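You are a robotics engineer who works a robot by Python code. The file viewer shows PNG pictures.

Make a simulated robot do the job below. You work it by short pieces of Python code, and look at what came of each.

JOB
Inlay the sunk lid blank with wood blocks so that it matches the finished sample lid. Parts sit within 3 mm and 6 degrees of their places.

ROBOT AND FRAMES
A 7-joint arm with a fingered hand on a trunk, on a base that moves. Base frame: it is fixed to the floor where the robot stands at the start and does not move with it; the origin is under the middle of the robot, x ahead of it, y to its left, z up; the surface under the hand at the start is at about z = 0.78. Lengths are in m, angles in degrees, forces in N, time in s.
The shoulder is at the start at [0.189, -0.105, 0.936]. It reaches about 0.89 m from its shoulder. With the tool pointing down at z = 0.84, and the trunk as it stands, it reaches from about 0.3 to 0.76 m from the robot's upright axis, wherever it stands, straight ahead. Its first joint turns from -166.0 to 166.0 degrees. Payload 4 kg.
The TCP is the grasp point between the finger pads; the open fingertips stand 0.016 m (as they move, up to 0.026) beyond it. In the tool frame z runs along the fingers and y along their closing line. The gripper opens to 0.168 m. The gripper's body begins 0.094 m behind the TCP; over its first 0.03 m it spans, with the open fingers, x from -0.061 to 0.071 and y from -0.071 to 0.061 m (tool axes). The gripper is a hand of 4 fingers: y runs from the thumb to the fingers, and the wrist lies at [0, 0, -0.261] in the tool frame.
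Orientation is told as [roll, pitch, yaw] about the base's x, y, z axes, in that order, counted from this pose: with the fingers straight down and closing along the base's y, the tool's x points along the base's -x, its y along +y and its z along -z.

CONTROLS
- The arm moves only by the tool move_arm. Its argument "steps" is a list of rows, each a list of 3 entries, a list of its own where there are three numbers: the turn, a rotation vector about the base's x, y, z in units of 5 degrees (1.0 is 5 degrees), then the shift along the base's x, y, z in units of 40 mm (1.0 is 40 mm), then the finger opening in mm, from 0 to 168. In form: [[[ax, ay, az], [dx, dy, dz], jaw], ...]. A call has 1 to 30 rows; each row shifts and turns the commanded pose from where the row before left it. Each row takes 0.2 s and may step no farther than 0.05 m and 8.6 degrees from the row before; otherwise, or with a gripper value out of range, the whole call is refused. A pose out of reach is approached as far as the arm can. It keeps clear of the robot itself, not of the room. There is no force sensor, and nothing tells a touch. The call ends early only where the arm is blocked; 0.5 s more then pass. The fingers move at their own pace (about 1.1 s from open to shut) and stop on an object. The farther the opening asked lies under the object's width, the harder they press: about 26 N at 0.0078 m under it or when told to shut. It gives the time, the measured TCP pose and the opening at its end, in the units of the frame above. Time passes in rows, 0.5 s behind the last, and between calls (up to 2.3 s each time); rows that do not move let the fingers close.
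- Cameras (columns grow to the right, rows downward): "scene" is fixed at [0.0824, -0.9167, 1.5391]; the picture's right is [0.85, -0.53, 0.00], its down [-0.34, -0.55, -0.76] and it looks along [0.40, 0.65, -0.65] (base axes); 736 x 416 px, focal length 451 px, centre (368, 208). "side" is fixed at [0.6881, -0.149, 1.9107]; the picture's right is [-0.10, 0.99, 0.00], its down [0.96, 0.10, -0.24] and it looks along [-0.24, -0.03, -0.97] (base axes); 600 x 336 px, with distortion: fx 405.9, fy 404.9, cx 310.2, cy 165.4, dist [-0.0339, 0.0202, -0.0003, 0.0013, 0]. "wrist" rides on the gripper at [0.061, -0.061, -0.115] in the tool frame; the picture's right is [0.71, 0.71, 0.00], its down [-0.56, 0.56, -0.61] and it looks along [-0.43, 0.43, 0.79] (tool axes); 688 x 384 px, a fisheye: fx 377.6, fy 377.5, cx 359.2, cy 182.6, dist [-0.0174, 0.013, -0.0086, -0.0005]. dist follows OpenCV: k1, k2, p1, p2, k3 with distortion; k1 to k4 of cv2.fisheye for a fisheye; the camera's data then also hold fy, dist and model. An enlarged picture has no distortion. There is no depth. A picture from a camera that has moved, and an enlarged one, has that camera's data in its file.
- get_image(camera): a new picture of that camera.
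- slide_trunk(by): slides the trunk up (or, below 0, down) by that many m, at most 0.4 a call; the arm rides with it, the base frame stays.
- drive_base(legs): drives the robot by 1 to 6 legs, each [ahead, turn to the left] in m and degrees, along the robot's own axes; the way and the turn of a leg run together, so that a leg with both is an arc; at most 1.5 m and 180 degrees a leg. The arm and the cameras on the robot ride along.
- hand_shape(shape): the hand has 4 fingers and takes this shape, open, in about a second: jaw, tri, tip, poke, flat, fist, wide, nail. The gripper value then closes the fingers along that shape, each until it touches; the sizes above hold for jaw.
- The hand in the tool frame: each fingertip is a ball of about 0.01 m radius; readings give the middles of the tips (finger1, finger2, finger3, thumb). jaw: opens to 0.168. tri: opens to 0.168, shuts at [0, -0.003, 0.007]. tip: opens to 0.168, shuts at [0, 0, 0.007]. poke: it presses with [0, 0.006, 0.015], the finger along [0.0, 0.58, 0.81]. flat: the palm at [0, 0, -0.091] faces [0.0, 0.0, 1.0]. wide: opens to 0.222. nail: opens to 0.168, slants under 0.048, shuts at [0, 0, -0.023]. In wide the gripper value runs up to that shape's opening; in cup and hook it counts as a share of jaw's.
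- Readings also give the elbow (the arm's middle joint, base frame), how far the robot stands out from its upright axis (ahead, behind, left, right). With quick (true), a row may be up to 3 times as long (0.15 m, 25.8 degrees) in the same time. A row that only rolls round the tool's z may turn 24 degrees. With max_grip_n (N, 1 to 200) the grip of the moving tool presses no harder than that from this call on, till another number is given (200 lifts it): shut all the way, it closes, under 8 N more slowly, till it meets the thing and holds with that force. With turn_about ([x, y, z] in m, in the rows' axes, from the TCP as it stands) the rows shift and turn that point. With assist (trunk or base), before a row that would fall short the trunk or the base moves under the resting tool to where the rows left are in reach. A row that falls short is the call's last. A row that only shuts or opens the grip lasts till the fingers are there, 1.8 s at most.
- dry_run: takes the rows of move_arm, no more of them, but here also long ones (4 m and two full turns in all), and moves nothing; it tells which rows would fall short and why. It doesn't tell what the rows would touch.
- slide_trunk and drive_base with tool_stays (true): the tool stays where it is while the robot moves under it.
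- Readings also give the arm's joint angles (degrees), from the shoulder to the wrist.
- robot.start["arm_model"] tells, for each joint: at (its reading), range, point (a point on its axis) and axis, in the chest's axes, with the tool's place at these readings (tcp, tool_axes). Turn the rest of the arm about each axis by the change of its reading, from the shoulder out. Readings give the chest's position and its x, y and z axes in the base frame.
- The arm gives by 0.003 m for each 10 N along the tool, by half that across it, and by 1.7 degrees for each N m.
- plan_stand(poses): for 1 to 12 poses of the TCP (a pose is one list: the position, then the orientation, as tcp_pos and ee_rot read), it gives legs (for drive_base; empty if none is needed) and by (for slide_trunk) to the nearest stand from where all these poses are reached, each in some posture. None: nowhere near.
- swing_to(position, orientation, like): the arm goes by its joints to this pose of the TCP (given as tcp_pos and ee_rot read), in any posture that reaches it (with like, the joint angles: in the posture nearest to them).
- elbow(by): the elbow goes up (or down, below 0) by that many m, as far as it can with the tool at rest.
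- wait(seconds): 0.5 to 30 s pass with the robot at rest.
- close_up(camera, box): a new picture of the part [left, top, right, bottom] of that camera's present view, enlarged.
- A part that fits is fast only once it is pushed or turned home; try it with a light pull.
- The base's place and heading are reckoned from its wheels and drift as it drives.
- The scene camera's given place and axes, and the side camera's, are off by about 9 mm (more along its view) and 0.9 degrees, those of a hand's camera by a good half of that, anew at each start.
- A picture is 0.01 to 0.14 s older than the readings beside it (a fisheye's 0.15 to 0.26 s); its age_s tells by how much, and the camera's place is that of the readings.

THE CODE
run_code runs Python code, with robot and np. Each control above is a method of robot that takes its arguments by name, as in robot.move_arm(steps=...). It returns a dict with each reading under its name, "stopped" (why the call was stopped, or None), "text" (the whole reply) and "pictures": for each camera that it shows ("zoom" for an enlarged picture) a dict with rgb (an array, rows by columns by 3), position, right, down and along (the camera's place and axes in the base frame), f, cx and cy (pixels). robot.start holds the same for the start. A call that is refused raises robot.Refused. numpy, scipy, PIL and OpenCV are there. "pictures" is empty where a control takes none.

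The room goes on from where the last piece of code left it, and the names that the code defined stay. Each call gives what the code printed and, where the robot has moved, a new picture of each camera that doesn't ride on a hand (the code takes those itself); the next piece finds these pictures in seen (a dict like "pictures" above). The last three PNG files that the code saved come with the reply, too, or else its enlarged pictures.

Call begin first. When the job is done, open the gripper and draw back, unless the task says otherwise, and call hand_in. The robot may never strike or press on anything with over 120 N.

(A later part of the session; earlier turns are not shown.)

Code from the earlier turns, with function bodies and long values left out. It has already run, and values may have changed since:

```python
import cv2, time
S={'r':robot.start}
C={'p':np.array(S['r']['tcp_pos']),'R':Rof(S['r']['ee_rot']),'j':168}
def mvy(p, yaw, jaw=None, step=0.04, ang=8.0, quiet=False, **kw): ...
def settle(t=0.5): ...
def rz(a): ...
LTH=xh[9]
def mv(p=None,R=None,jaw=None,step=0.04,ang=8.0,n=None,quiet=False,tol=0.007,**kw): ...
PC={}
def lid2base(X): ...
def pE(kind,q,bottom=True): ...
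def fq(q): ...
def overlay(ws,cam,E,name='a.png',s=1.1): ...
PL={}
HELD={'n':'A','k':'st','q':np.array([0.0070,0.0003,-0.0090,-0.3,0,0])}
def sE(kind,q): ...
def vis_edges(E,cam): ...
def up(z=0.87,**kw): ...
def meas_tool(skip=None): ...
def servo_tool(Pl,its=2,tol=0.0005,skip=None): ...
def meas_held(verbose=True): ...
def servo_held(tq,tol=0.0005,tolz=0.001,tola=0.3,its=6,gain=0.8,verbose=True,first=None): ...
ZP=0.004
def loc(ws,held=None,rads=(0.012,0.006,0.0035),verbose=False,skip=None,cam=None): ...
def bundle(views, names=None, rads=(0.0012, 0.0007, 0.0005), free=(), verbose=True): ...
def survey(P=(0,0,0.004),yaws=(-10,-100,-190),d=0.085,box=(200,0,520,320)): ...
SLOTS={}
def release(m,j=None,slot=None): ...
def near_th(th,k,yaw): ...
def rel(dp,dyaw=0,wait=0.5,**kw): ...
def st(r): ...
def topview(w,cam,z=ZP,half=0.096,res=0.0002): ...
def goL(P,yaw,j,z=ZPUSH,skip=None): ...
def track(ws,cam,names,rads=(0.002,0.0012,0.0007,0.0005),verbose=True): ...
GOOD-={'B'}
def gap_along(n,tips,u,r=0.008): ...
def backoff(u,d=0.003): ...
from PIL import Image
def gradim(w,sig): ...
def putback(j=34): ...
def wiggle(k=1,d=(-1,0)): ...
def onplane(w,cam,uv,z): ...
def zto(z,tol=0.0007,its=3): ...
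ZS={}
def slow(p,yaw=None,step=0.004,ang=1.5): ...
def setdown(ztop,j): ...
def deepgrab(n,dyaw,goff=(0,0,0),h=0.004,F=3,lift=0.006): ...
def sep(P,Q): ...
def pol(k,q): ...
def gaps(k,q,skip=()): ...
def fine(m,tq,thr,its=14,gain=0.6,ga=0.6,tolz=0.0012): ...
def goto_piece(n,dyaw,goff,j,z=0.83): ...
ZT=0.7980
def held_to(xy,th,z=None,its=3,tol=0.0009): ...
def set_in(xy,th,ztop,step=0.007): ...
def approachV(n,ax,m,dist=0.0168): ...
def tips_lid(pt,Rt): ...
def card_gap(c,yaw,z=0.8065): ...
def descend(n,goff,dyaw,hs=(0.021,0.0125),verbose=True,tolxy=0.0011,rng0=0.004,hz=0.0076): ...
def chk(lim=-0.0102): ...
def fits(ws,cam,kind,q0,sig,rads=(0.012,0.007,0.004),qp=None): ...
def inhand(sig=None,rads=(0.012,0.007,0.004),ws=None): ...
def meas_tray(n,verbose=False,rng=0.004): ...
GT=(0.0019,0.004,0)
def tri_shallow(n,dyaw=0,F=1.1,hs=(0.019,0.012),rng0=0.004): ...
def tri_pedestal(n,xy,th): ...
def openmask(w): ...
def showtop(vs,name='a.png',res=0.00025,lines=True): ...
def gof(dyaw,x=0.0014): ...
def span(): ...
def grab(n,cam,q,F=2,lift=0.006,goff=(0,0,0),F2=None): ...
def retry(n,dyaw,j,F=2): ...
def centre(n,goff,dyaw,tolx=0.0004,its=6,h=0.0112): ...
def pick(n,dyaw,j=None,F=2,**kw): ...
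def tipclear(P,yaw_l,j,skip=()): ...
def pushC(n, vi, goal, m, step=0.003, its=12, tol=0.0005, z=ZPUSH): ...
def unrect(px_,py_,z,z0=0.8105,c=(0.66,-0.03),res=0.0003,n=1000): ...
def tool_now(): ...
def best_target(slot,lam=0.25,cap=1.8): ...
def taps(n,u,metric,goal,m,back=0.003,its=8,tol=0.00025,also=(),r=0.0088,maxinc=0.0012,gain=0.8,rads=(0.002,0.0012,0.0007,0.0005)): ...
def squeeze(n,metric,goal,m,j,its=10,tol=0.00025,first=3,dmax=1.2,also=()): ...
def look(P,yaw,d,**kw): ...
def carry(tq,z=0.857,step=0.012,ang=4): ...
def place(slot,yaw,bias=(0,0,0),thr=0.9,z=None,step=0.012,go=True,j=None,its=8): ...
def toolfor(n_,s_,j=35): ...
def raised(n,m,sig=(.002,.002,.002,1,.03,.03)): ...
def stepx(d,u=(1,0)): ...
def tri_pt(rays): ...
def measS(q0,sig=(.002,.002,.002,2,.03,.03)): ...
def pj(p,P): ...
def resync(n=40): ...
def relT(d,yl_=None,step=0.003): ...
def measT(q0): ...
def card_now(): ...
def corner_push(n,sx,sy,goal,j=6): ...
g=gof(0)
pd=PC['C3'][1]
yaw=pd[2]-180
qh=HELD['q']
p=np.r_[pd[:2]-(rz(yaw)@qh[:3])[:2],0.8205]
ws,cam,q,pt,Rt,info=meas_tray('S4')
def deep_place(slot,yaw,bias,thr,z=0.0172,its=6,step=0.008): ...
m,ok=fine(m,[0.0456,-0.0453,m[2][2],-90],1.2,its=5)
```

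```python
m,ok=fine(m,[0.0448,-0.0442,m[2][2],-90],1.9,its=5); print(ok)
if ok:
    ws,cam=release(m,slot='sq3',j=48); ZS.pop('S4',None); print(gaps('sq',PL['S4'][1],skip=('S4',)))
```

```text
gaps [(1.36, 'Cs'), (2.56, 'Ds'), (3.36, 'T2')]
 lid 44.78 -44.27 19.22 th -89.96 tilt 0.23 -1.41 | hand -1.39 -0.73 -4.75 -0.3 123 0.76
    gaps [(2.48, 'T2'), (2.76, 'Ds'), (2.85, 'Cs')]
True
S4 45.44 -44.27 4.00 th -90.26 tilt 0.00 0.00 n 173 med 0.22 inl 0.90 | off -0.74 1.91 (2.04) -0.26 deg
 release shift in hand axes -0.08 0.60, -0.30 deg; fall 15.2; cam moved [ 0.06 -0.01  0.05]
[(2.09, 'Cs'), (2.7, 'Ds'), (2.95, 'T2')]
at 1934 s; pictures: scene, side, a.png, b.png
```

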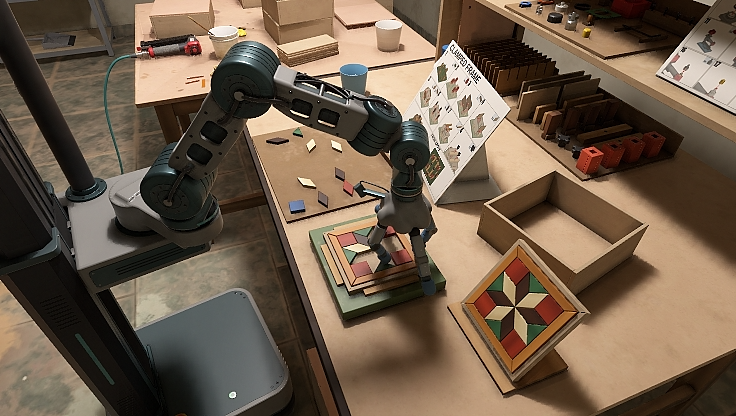

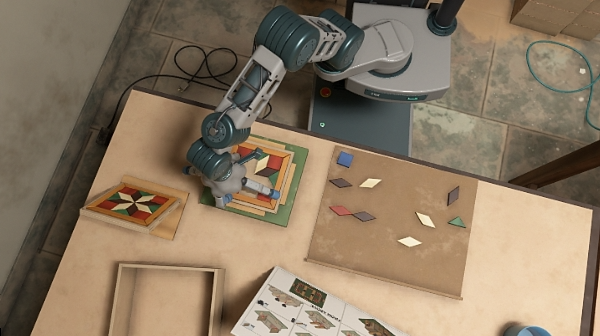

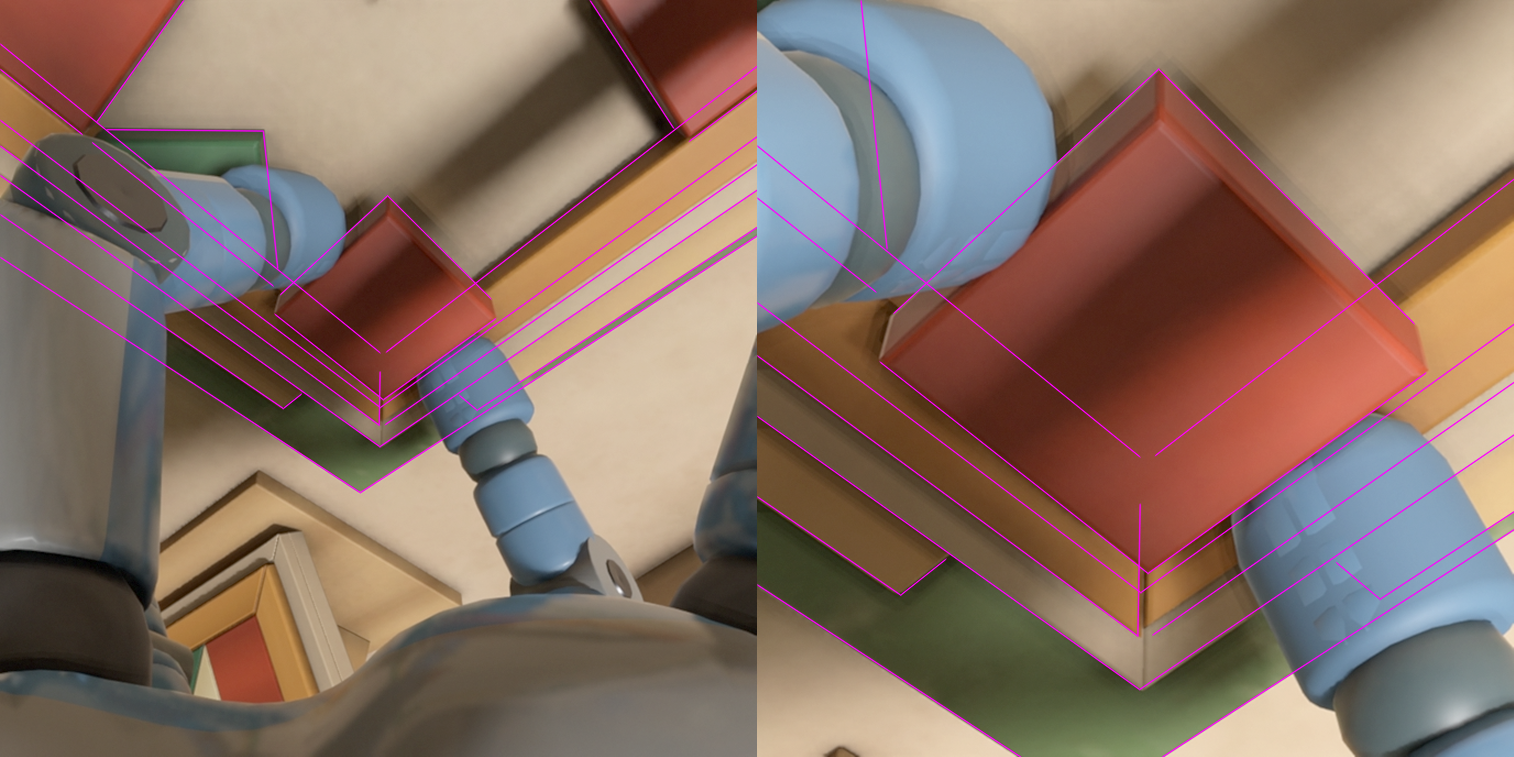

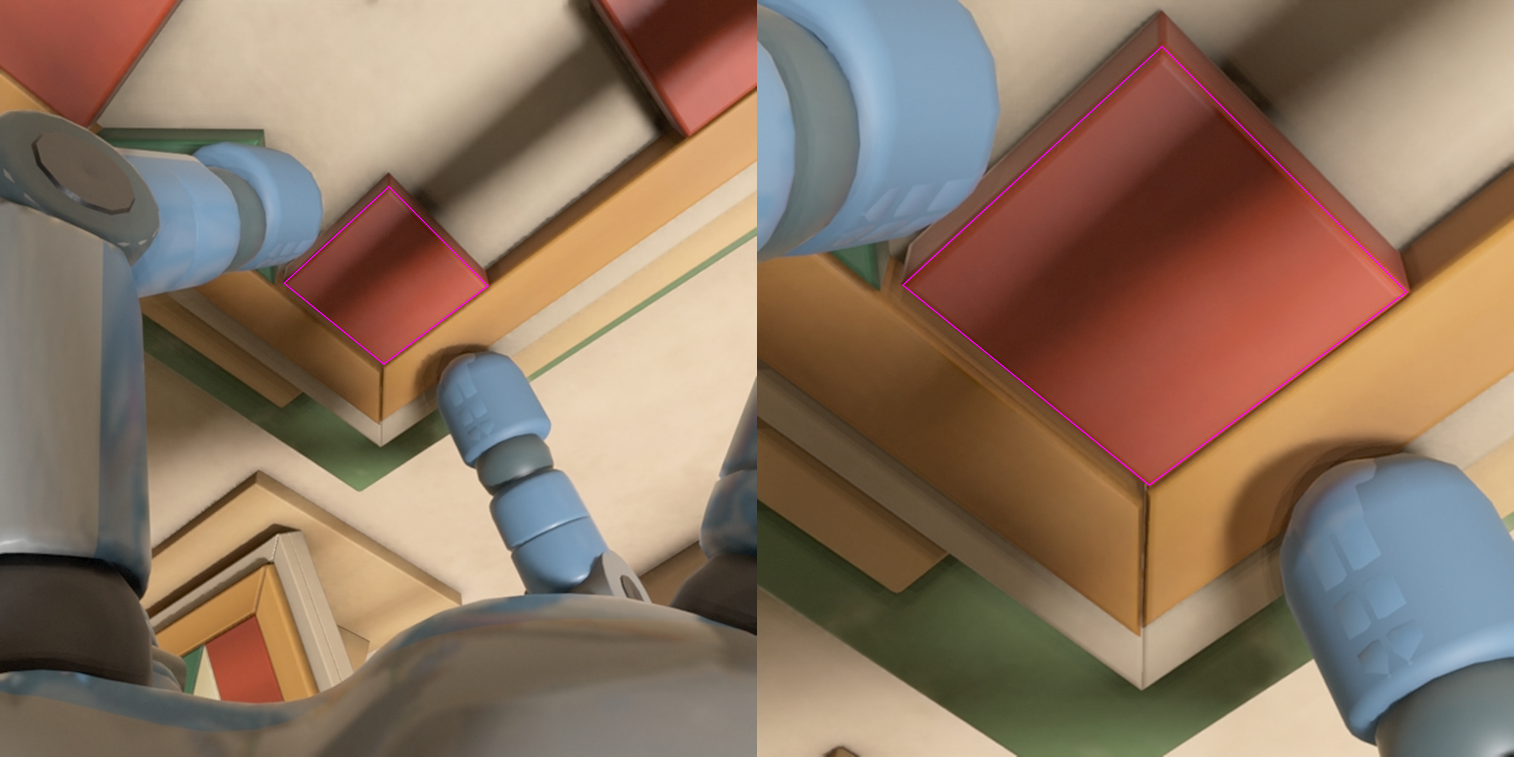

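```python
rel([0,0,0.008],step=0.004,wait=0); up(); GOOD.add('S4'); mv(jaw=120,n=1,quiet=True,max_grip_n=10)
vs=survey(); bundle(vs,rads=(0.0015,0.001,0.0007,0.0005),free=()); showtop(vs,res=0.0003)
```

```text
A -73.55 -0.22 4.00 th -90.10 tilt 0.00 0.00 n 152 med 0.11 inl 0.99 | off -0.25 -0.22 (0.33) -0.10 deg
B 0.31 74.37 4.00 th 179.97 tilt 0.00 0.00 n 165 med 0.09 inl 0.99 | off 0.31 1.08 (1.12) -0.03 deg
S1 -46.51 46.83 4.00 th -0.26 tilt 0.00 0.00 n 130 med 0.26 inl 0.73 | off -0.34 0.65 (0.74) -0.26 deg
T1 -0.37 56.39 4.00 th 179.26 tilt 0.00 0.00 n 96 med 0.93 inl 0.48 | off -0.37 0.21 (0.42) -0.74 deg
D4 -13.82 33.85 4.00 th 112.11 tilt 0.00 0.00 n 168 med 0.39 inl 0.79 | off -0.30 1.20 (1.23) -0.39 deg
Ds 0.47 -72.97 4.00 th 0.01 tilt 0.00 0.00 n 176 med 0.24 inl 0.97 | off 0.47 0.33 (0.58) 0.01 deg
T2 -0.29 -56.58 4.00 th 0.01 tilt 0.00 0.00 n 205 med 0.36 inl 0.88 | off -0.29 -0.40 (0.50) 0.01 deg
T3 -57.35 0.89 4.00 th -89.82 tilt 0.00 0.00 n 110 med 0.29 inl 0.83 | off -1.17 0.89 (1.47) 0.18 deg
S2 -47.11 -46.57 4.00 th 0.02 tilt 0.00 0.00 n 210 med 0.16 inl 0.85 | off -0.94 -0.40 (1.02) 0.02 deg
C4 -32.06 13.74 4.00 th -21.16 tilt 0.00 0.00 n 168 med 0.16 inl 0.86 | off 0.59 0.22 (0.63) 1.34 deg
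Cs 72.77 1.26 4.00 th 89.61 tilt 0.00 0.00 n 217 med 0.25 inl 0.79 | off -0.53 1.26 (1.36) -0.39 deg
S3 46.91 47.45 4.00 th -0.46 tilt 0.00 0.00 n 134 med 0.17 inl 0.94 | off 0.74 1.28 (1.48) -0.46 deg
S4 46.09 -44.43 4.00 th -90.42 tilt 0.00 0.00 n 252 med 0.26 inl 0.76 | off -0.08 1.75 (1.75) -0.42 deg
at 1947 s; pictures: scene, side, a.png
```

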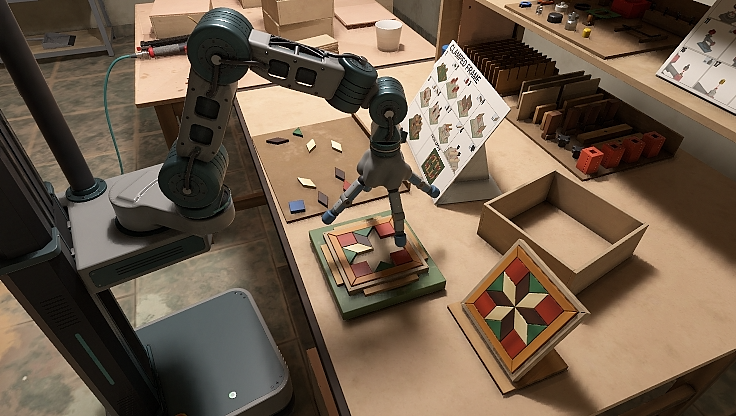

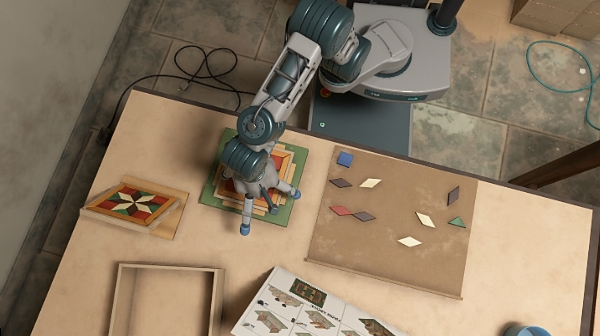

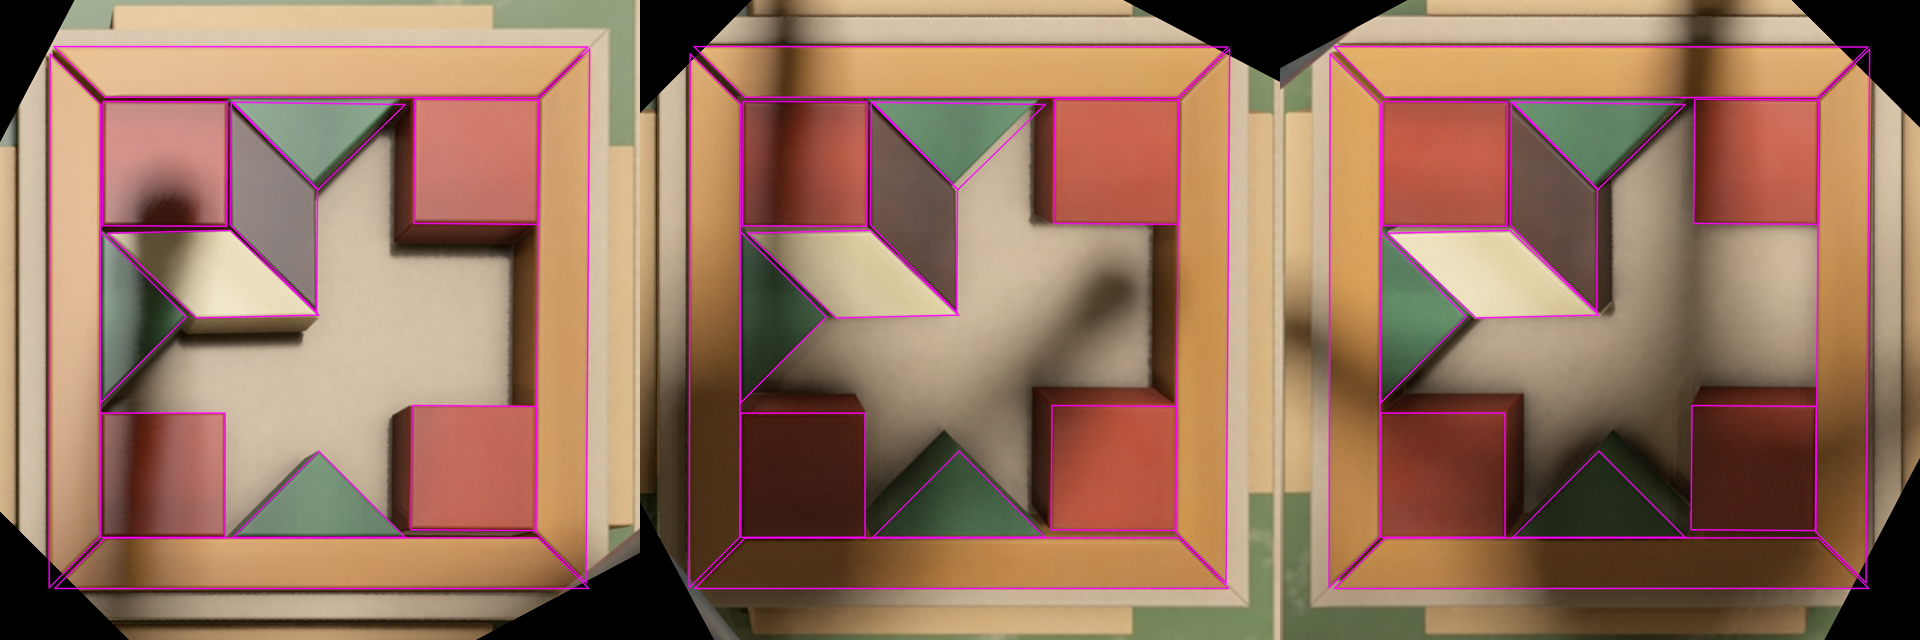

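```python
PL['T1'][1][:4]=[-0.0018,0.0573,ZP,180]
bundle(vs,rads=(0.002,0.0012,0.0007,0.0005),free=())
ims=[]
for w,cam,_ in vs:
    a=topview(w,cam,res=0.00015).copy(); n=a.shape[0]; b=a.copy()
    for nm,(k,q) in PL.items():
        P=pol(k,q); uv=np.c_[P[:,0]/0.00015+n/2-0.5,-P[:,1]/0.00015+n/2-0.5]; cv2.polylines(b,[np.round(uv*8).astype(np.int32)],True,(255,0,255),1,cv2.LINE_AA,3)
    sl=np.s_[n//2-500:n//2-130,n//2-300:n//2+300]; ims.append(np.vstack([a[sl],b[sl]]))
Image.fromarray(np.hstack(ims)).save('a.png')
```

```text
A -73.54 -0.18 4.00 th -90.11 tilt 0.00 0.00 n 154 med 0.17 inl 0.99 | off -0.24 -0.18 (0.30) -0.11 deg
B 0.22 74.33 4.00 th 179.96 tilt 0.00 0.00 n 165 med 0.10 inl 0.98 | off 0.22 1.04 (1.06) -0.04 deg
S1 -46.42 46.84 4.00 th -0.17 tilt 0.00 0.00 n 133 med 0.31 inl 0.69 | off -0.25 0.67 (0.71) -0.17 deg
T1 -2.22 57.37 4.00 th 179.98 tilt 0.00 0.00 n 102 med 0.14 inl 0.98 | off -2.22 1.18 (2.51) -0.02 deg
D4 -13.91 33.46 4.00 th 112.42 tilt 0.00 0.00 n 119 med 0.26 inl 0.98 | off -0.39 0.81 (0.90) -0.08 deg
Ds 0.44 -73.01 4.00 th -0.03 tilt 0.00 0.00 n 178 med 0.24 inl 0.94 | off 0.44 0.28 (0.52) -0.03 deg
T2 -0.31 -56.62 4.00 th -0.15 tilt 0.00 0.00 n 204 med 0.34 inl 0.90 | off -0.31 -0.44 (0.54) -0.15 deg
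T3 -57.29 0.91 4.00 th -89.83 tilt 0.00 0.00 n 111 med 0.26 inl 0.75 | off -1.11 0.91 (1.44) 0.17 deg
S2 -47.12 -46.60 4.00 th 0.01 tilt 0.00 0.00 n 210 med 0.16 inl 0.85 | off -0.95 -0.43 (1.04) 0.01 deg
C4 -32.03 13.70 4.00 th -21.17 tilt 0.00 0.00 n 166 med 0.18 inl 0.87 | off 0.62 0.18 (0.64) 1.33 deg
Cs 72.75 1.39 4.00 th 89.39 tilt 0.00 0.00 n 213 med 0.25 inl 0.75 | off -0.54 1.39 (1.50) -0.61 deg
S3 46.74 47.39 4.00 th -0.47 tilt 0.00 0.00 n 184 med 0.24 inl 0.81 | off 0.57 1.22 (1.35) -0.47 deg
S4 45.94 -44.50 4.00 th -90.57 tilt 0.00 0.00 n 206 med 0.19 inl 0.93 | off -0.23 1.67 (1.69) -0.57 deg
at 1947 s; pictures: a.png
```

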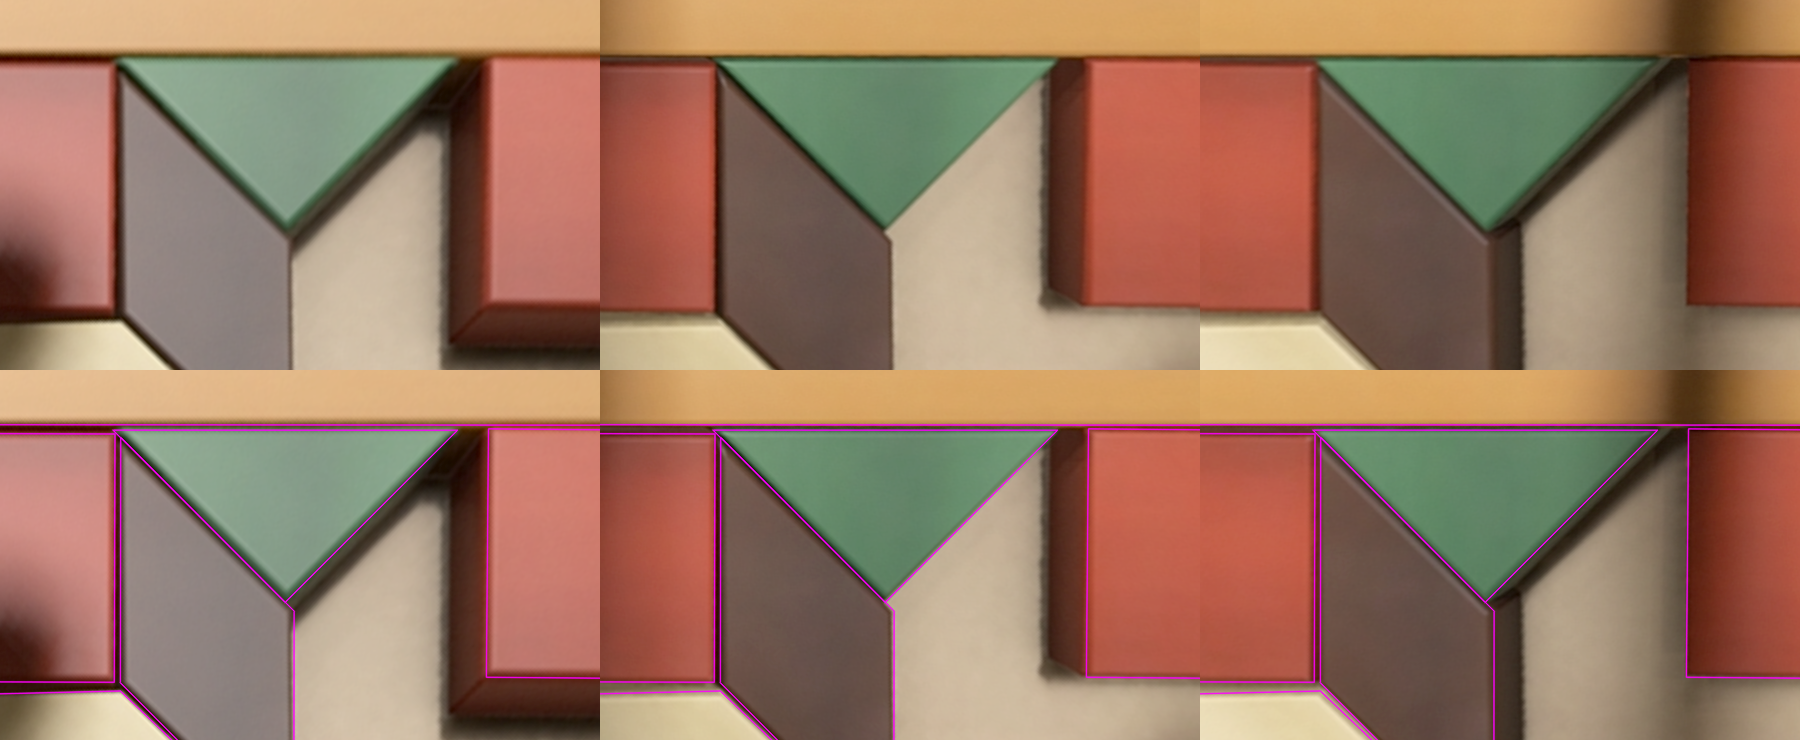

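```python
q=PL['T1'][1]; j=60
P=np.array([q[0]+0.0014-0.001,q[1]-0.001-(j/2000+0.0093)]); print(P)
up(0.862); mvy(lid2base([P[0],P[1],0.041]),LTH,jaw=j,quiet=True,tol=0.01); mvy(lid2base([P[0],P[1],0.032]),LTH,step=0.005,quiet=True); settle()
ws,cam,pt,Rt=servo_tool([P[0],P[1],0.027],its=2,tol=0.0008)
ws,cam,pt,Rt=servo_tool([P[0],P[1],0.0235],its=1,tol=0.0008); z0=C['p'][2]-pt[2]
print((pt*1000).round(1),(tips_lid(pt,Rt)*1000).round(1),st(S['r']))
for i in range(5):
    rel([0,0,-0.001],step=0.001); ws,cam,pt,Rt=meas_tool(); lag=(pt[2]+z0-C['p'][2])*1000
    print((pt*1000).round(1),'lag %.1f'%lag,st(S['r']))
    if lag>1.3 or pt[2]<0.0200: break
GOOD.discard('T1'); track(ws,cam,['T1']); overlay(ws,cam,pE('tr',PL['T1'][1],False))
```

```text
[-0.00181755  0.01706538]
[-1.3 17.5 23.1] [[ -2.8  57.5  16. ]
 [ -2.6 -22.5  16.1]] t 1956.5 w 60.2 f2 40.4 6.7 th -39.6 7.1 f1 124.1 -12.4 f3 -122.9 -11.6 z 0.8446
[-2.2 17.3 22.3] lag 0.2 t 1957.7 w 60.4 f2 39.7 7.0 th -39.6 7.1 f1 124.1 -12.4 f3 -122.9 -11.6 z 0.8445
[-2.  17.8 22.2] lag 1.1 t 1958.7 w 60.2 f2 39.1 6.4 th -39.6 7.1 f1 124.1 -12.4 f3 -122.9 -11.6 z 0.8439
[-1.8 17.2 21.9] lag 1.9 t 1959.7 w 60.9 f2 39.1 6.4 th -39.6 7.1 f1 124.1 -12.4 f3 -122.9 -11.6 z 0.8441
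T1 -1.90 57.49 4.00 th 180.03 tilt 0.00 0.00 n 56 med 0.05 inl 1.00 | off -1.90 1.31 (2.31) 0.03 deg
at 1960 s; pictures: scene, side, a.png
```

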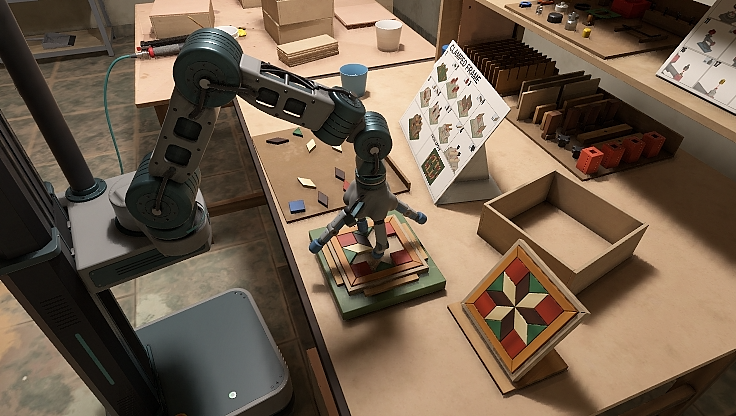

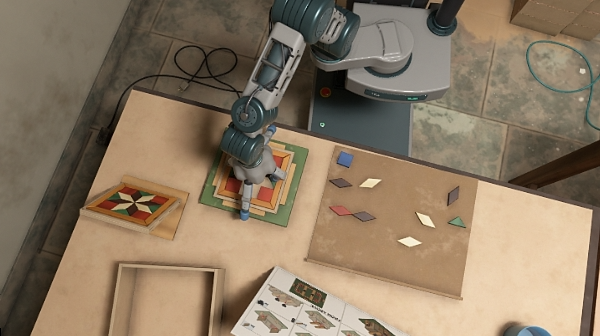

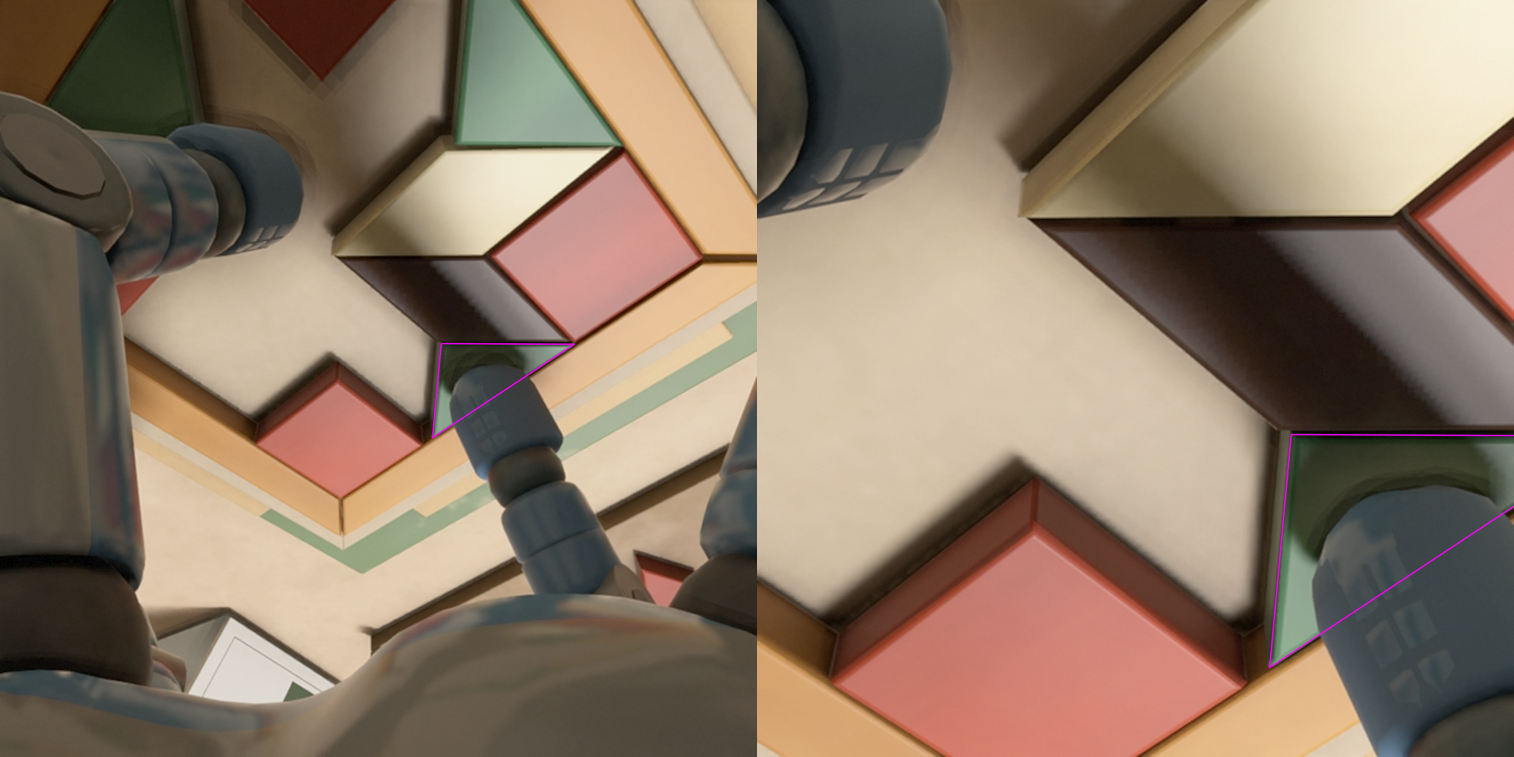

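```python
for i in range(5):
    rel(rz(LTH)@np.array([0.001,0,0]),step=0.001); ws,cam,pt,Rt=meas_tool(); print((pt*1000).round(1),'lag %.1f'%((pt[2]+z0-C['p'][2])*1000),end=' '); track(ws,cam,['T1'])
    if PL['T1'][1][0]>-0.0006: break
overlay(ws,cam,pE('tr',PL['T1'][1],False))
```

```text
[-1.8 17.3 22.7] lag 2.6 T1 -1.82 57.54 4.00 th 180.02 tilt 0.00 0.00 n 56 med 0.04 inl 1.00 | off -1.82 1.36 (2.27) 0.02 deg
[-0.8 17.1 22.1] lag 2.0 T1 -1.64 57.51 4.00 th 180.01 tilt 0.00 0.00 n 55 med 0.04 inl 1.00 | off -1.64 1.33 (2.11) 0.01 deg
[ 0.4 17.6 21.3] lag 1.2 T1 -1.41 57.38 4.00 th 179.96 tilt 0.00 0.00 n 55 med 0.04 inl 1.00 | off -1.41 1.20 (1.85) -0.04 deg
[ 1.8 17.5 21.6] lag 1.6 T1 -1.13 57.31 4.00 th 180.07 tilt 0.00 0.00 n 53 med 0.03 inl 1.00 | off -1.13 1.13 (1.59) 0.07 deg
[ 2.3 17.2 21.9] lag 1.8 T1 -0.87 57.50 4.00 th 180.13 tilt 0.00 0.00 n 55 med 0.05 inl 1.00 | off -0.87 1.32 (1.58) 0.13 deg
at 1965 s; pictures: scene, side, a.png
```

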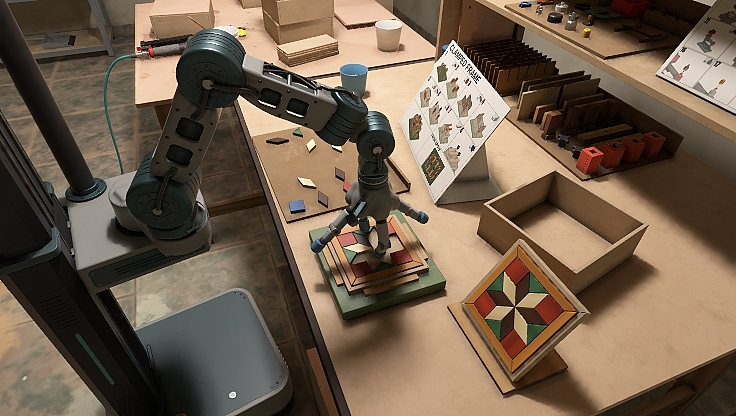

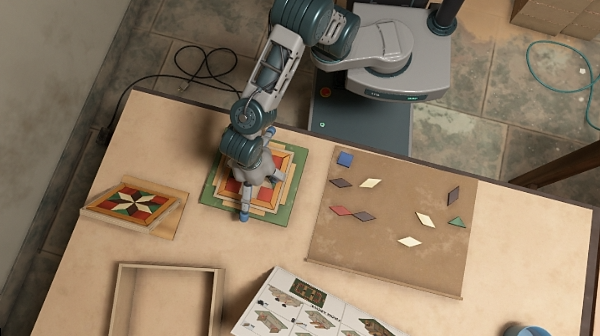

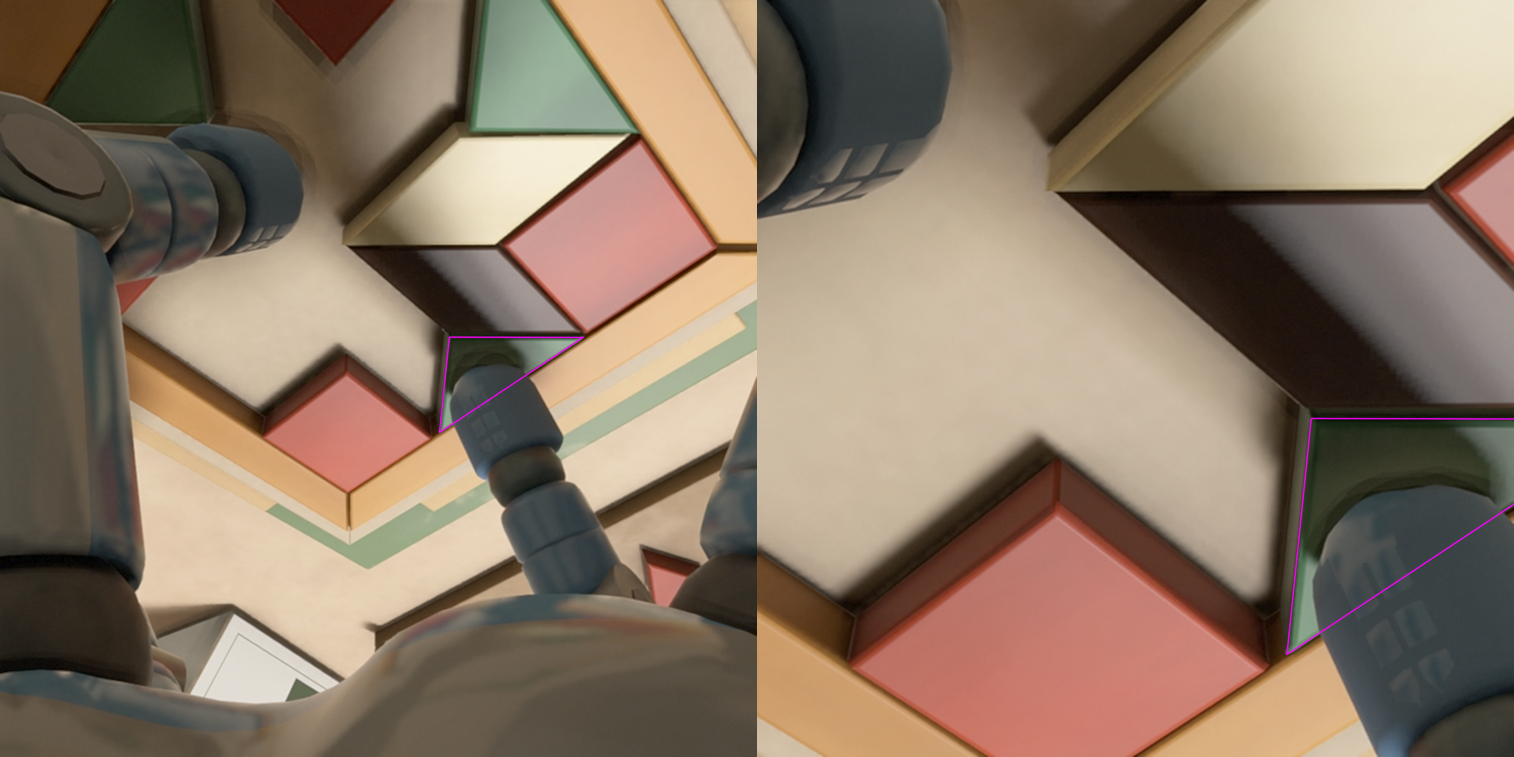

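```python
rel(rz(LTH)@np.array([0.0005,0,0]),step=0.001); ws,cam,pt,Rt=meas_tool(); track(ws,cam,['T1'])
rel([0,0,0.006],step=0.003); ws,cam,pt,Rt=meas_tool(); track(ws,cam,['T1']); GOOD.add('T1')
q=PL['S4'][1]; 
def corner_push(n,sx,sy,goal,j=4,z=0.0145):
    q=PL[n][1]; u=np.array([sx,sy])/np.sqrt(2); corner=q[:2]-np.array([sx,sy])*0.01865
    yl=np.degrees(np.arctan2(-sy,-sx)); yl=min([yl+360*i for i in (-1,0,1)],key=lambda y:abs(y+110))
    half=j/2000+0.0093; a=half*np.sqrt(2)-0.0088; P=corner+np.array([sx,sy])*(a-0.0088)/2-u*(0.0014+0.001)
    print(P,yl,tipclear(P,yl,j)); mv(n=1,quiet=True,max_grip_n=10)
    m=goL(P,LTH+yl,j,z=z); GOOD.discard(n); track(m[0],m[1],[n])
    return m,u
m,u=corner_push('S4',1,-1,None,z=0.0155); overlay(m[0],m[1],pE('sq',PL['S4'][1],False)+pE('tr',PL['T2'][1],False))
```

```text
T1 -0.85 57.51 4.00 th 180.15 tilt 0.00 0.00 n 55 med 0.05 inl 1.00 | off -0.85 1.32 (1.58) 0.15 deg
T1 -0.74 57.46 4.00 th 180.17 tilt 0.00 0.00 n 56 med 0.05 inl 1.00 | off -0.74 1.28 (1.48) 0.17 deg
[ 0.02478217 -0.02334279] -225.0 [(9.4, 'S4'), (9.7, 'S4'), (17.8, 'T2'), (31.2, 'Cs')]
at [ 23.23 -22.88  14.9 ] {'n': 643, 'med': 0.43, 'inl': 0.7, 'dx': array([-0.58,  0.41,  1.06,  2.58,  1.35,  0.63])}
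S4 45.91 -44.36 4.00 th -90.58 tilt 0.00 0.00 n 63 med 0.09 inl 0.98 | off -0.26 1.81 (1.83) -0.58 deg
at 1982 s; pictures: scene, side, a.png
```

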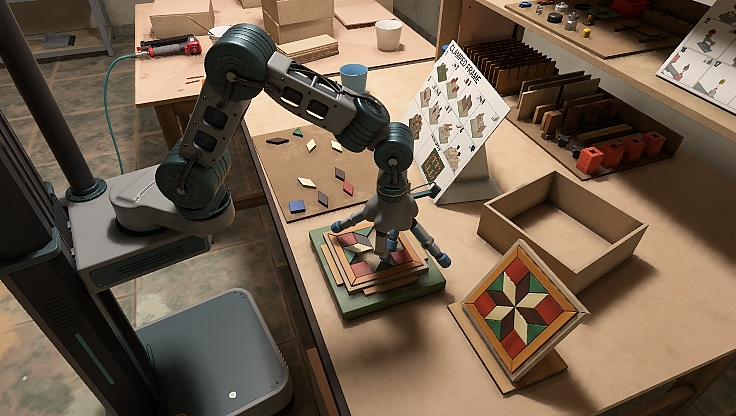

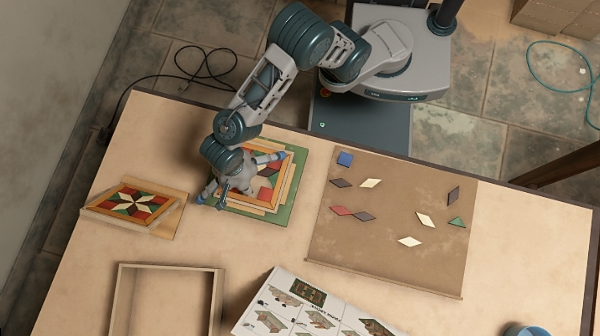

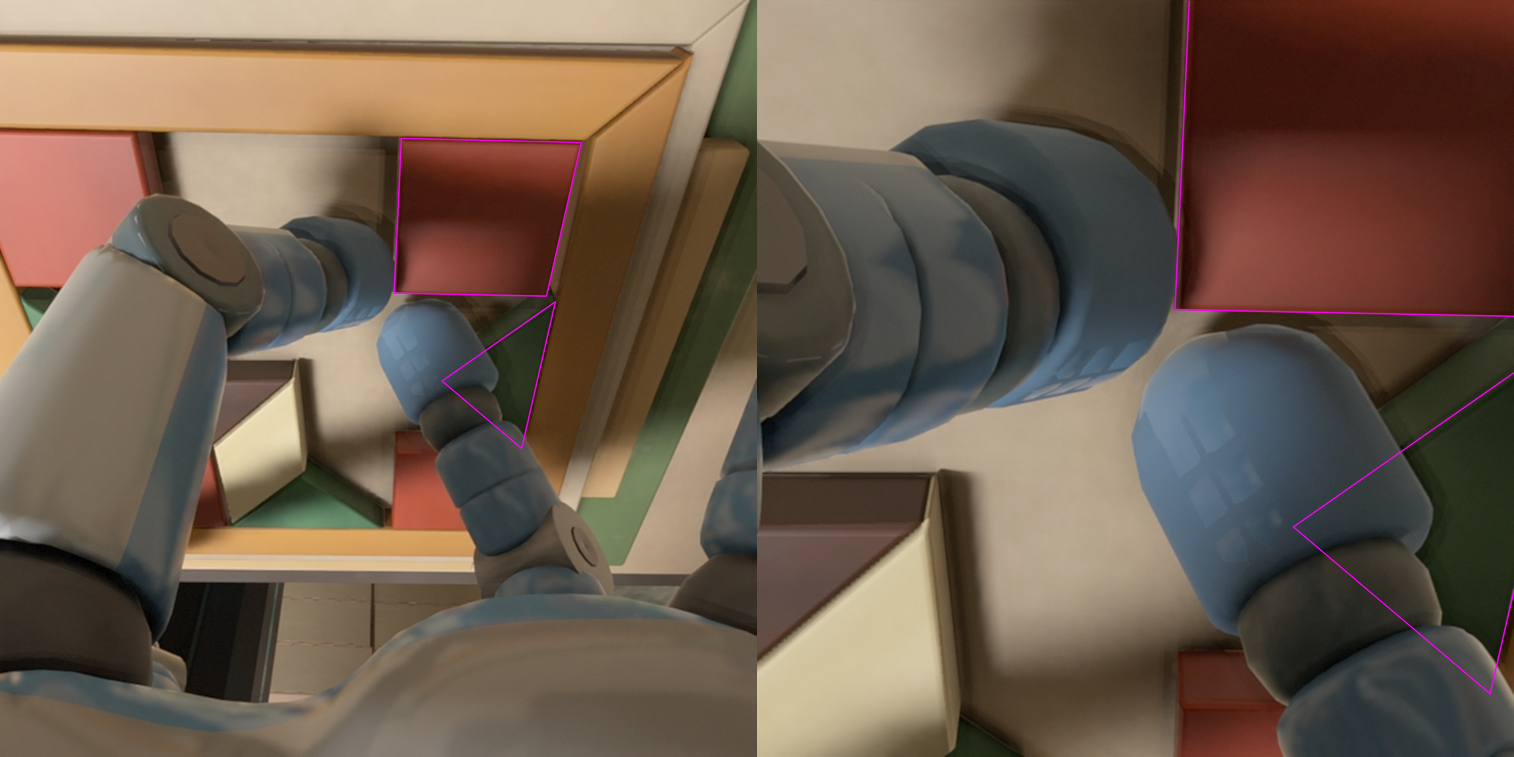

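```python
GOOD.discard('Cs')
ws,cam,pt,Rt=m
for i in range(9):
    e=np.array([0.0470,-0.0466])-PL['S4'][1][:2]
    if e[0]<0.0003 and e[1]>-0.0003: break
    d=np.array([np.clip(e[0],0,0.0009),np.clip(e[1],-0.0009,0)])
    if i==0: d=np.array([0.0018,-0.0012])
    rel(rz(LTH)@np.r_[d,0.5*(0.0152-pt[2])],step=0.001); ws,cam,pt,Rt=meas_tool(); print((pt*1000).round(1),end=' '); track(ws,cam,['S4','Cs'])
    if pt[0]>0.0300 or pt[1]<-0.0290: break
overlay(ws,cam,pE('sq',PL['S4'][1],False)+pE('st',PL['Cs'][1],False))
```

```text
[ 25.5 -23.7  14.6] S4 47.03 -44.41 4.00 th -90.58 tilt 0.00 0.00 n 51 med 0.07 inl 1.00 | off 0.86 1.76 (1.96) -0.58 deg
Cs 73.97 1.12 4.00 th 89.58 tilt 0.00 0.00 n 56 med 0.08 inl 1.00 | off 0.67 1.12 (1.30) -0.42 deg
[ 24.3 -24.6  15.7] S4 46.14 -44.30 4.00 th -90.67 tilt 0.00 0.00 n 54 med 0.07 inl 1.00 | off -0.04 1.87 (1.87) -0.67 deg
Cs 73.15 1.19 4.00 th 89.47 tilt 0.00 0.00 n 56 med 0.07 inl 1.00 | off -0.14 1.19 (1.20) -0.53 deg
[ 25.4 -26.1  15.9] S4 45.82 -45.69 4.00 th -90.12 tilt 0.00 0.00 n 50 med 0.06 inl 0.98 | off -0.35 0.48 (0.59) -0.12 deg
Cs 73.13 1.05 4.00 th 89.45 tilt 0.00 0.00 n 55 med 0.07 inl 1.00 | off -0.17 1.05 (1.07) -0.55 deg
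[ 25.4 -26.1  14.6] S4 45.82 -46.38 4.00 th -89.08 tilt 0.00 0.00 n 49 med 0.11 inl 1.00 | off -0.35 -0.21 (0.40) 0.92 deg
Cs 73.17 1.07 4.00 th 89.51 tilt 0.00 0.00 n 55 med 0.06 inl 1.00 | off -0.13 1.07 (1.08) -0.49 deg
[ 26.  -27.3  14.8] S4 46.03 -46.62 4.00 th -89.30 tilt 0.00 0.00 n 45 med 0.13 inl 1.00 | off -0.14 -0.45 (0.47) 0.70 deg
Cs 73.27 1.01 4.00 th 89.59 tilt 0.00 0.00 n 55 med 0.07 inl 1.00 | off -0.02 1.01 (1.01) -0.41 deg
[ 27.5 -26.9  14.4] S4 47.46 -46.59 4.00 th -89.35 tilt 0.00 0.00 n 49 med 0.12 inl 1.00 | off 1.29 -0.41 (1.35) 0.65 deg
Cs 74.16 1.10 4.00 th 90.03 tilt 0.00 0.00 n 55 med 0.07 inl 1.00 | off 0.87 1.10 (1.40) 0.03 deg
at 1988 s; pictures: scene, side, a.png
```

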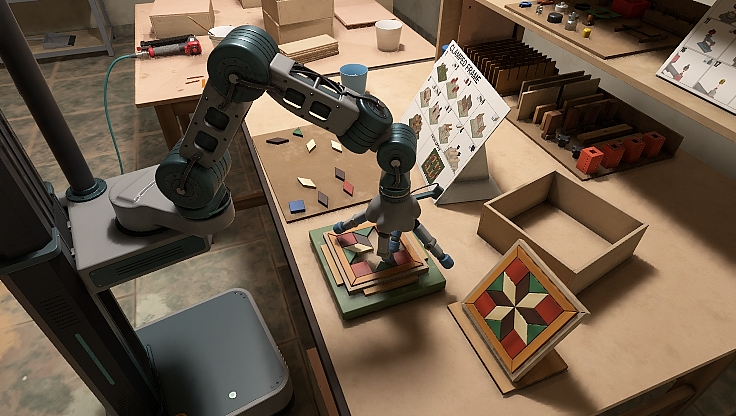

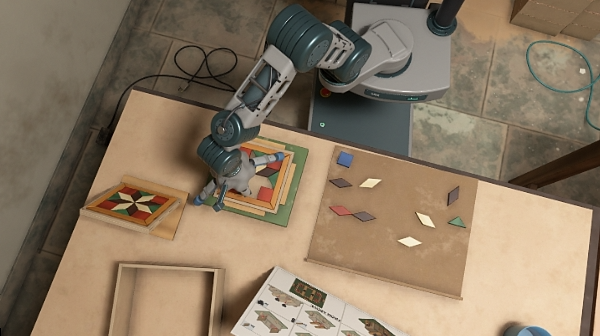

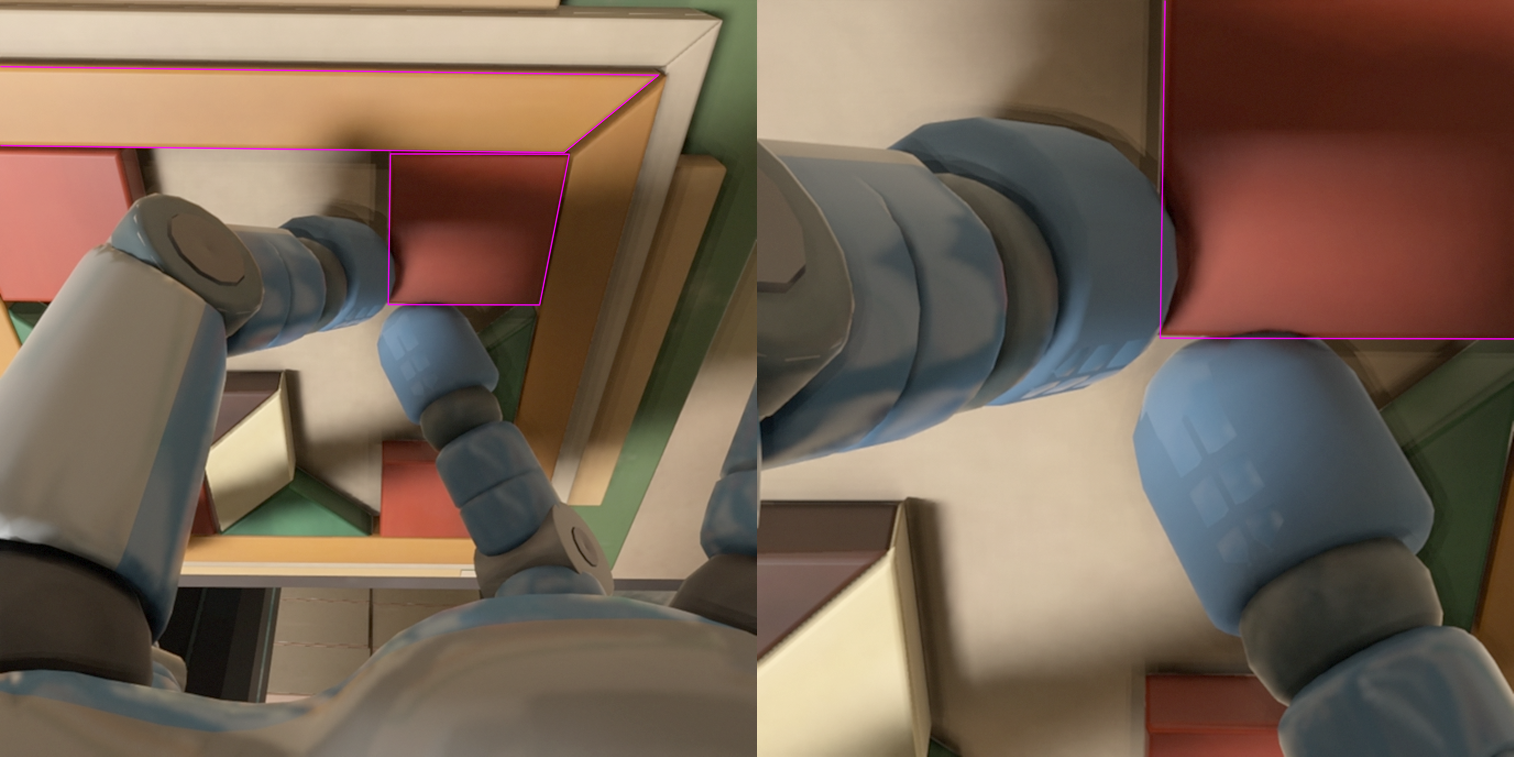

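```python
backoff((1,-1),d=0.002); PL['S4'][1][0]=0.0471; PL['Cs'][1][0]=0.0738; GOOD.update({'S4','Cs'})
mvy([0.50,-0.02,0.87],-120,jaw=31,quiet=True,tol=0.01); mvy([0.50,0.10,0.87],0,quiet=True,tol=0.01)
goto_piece('T4',0,GT,31)
ws,cam,q,pt,Rt,info=meas_tray('T4'); print(fq(q),info); PC['T4'][1]=np.array([q[0],q[1],q[3]])
E=vis_edges(sE('tr',q),cam)
p=PC['C2'][1]; E+=vis_edges(sE('rh',np.array([p[0],p[1],ZT,p[2],0,0])),cam)
overlay(ws,cam,E)
```

```text
clear [(18.5, 'D3'), (44.5, 'C2'), (92.3, 'C3')] yaw 79.5
524.91 235.75 798.00 th 79.67 tilt 0.00 -0.00 {'n': 103, 'med': 0.31, 'inl': 1.0, 'mag': 4.6}
at 2003 s; pictures: scene, side, a.png
```

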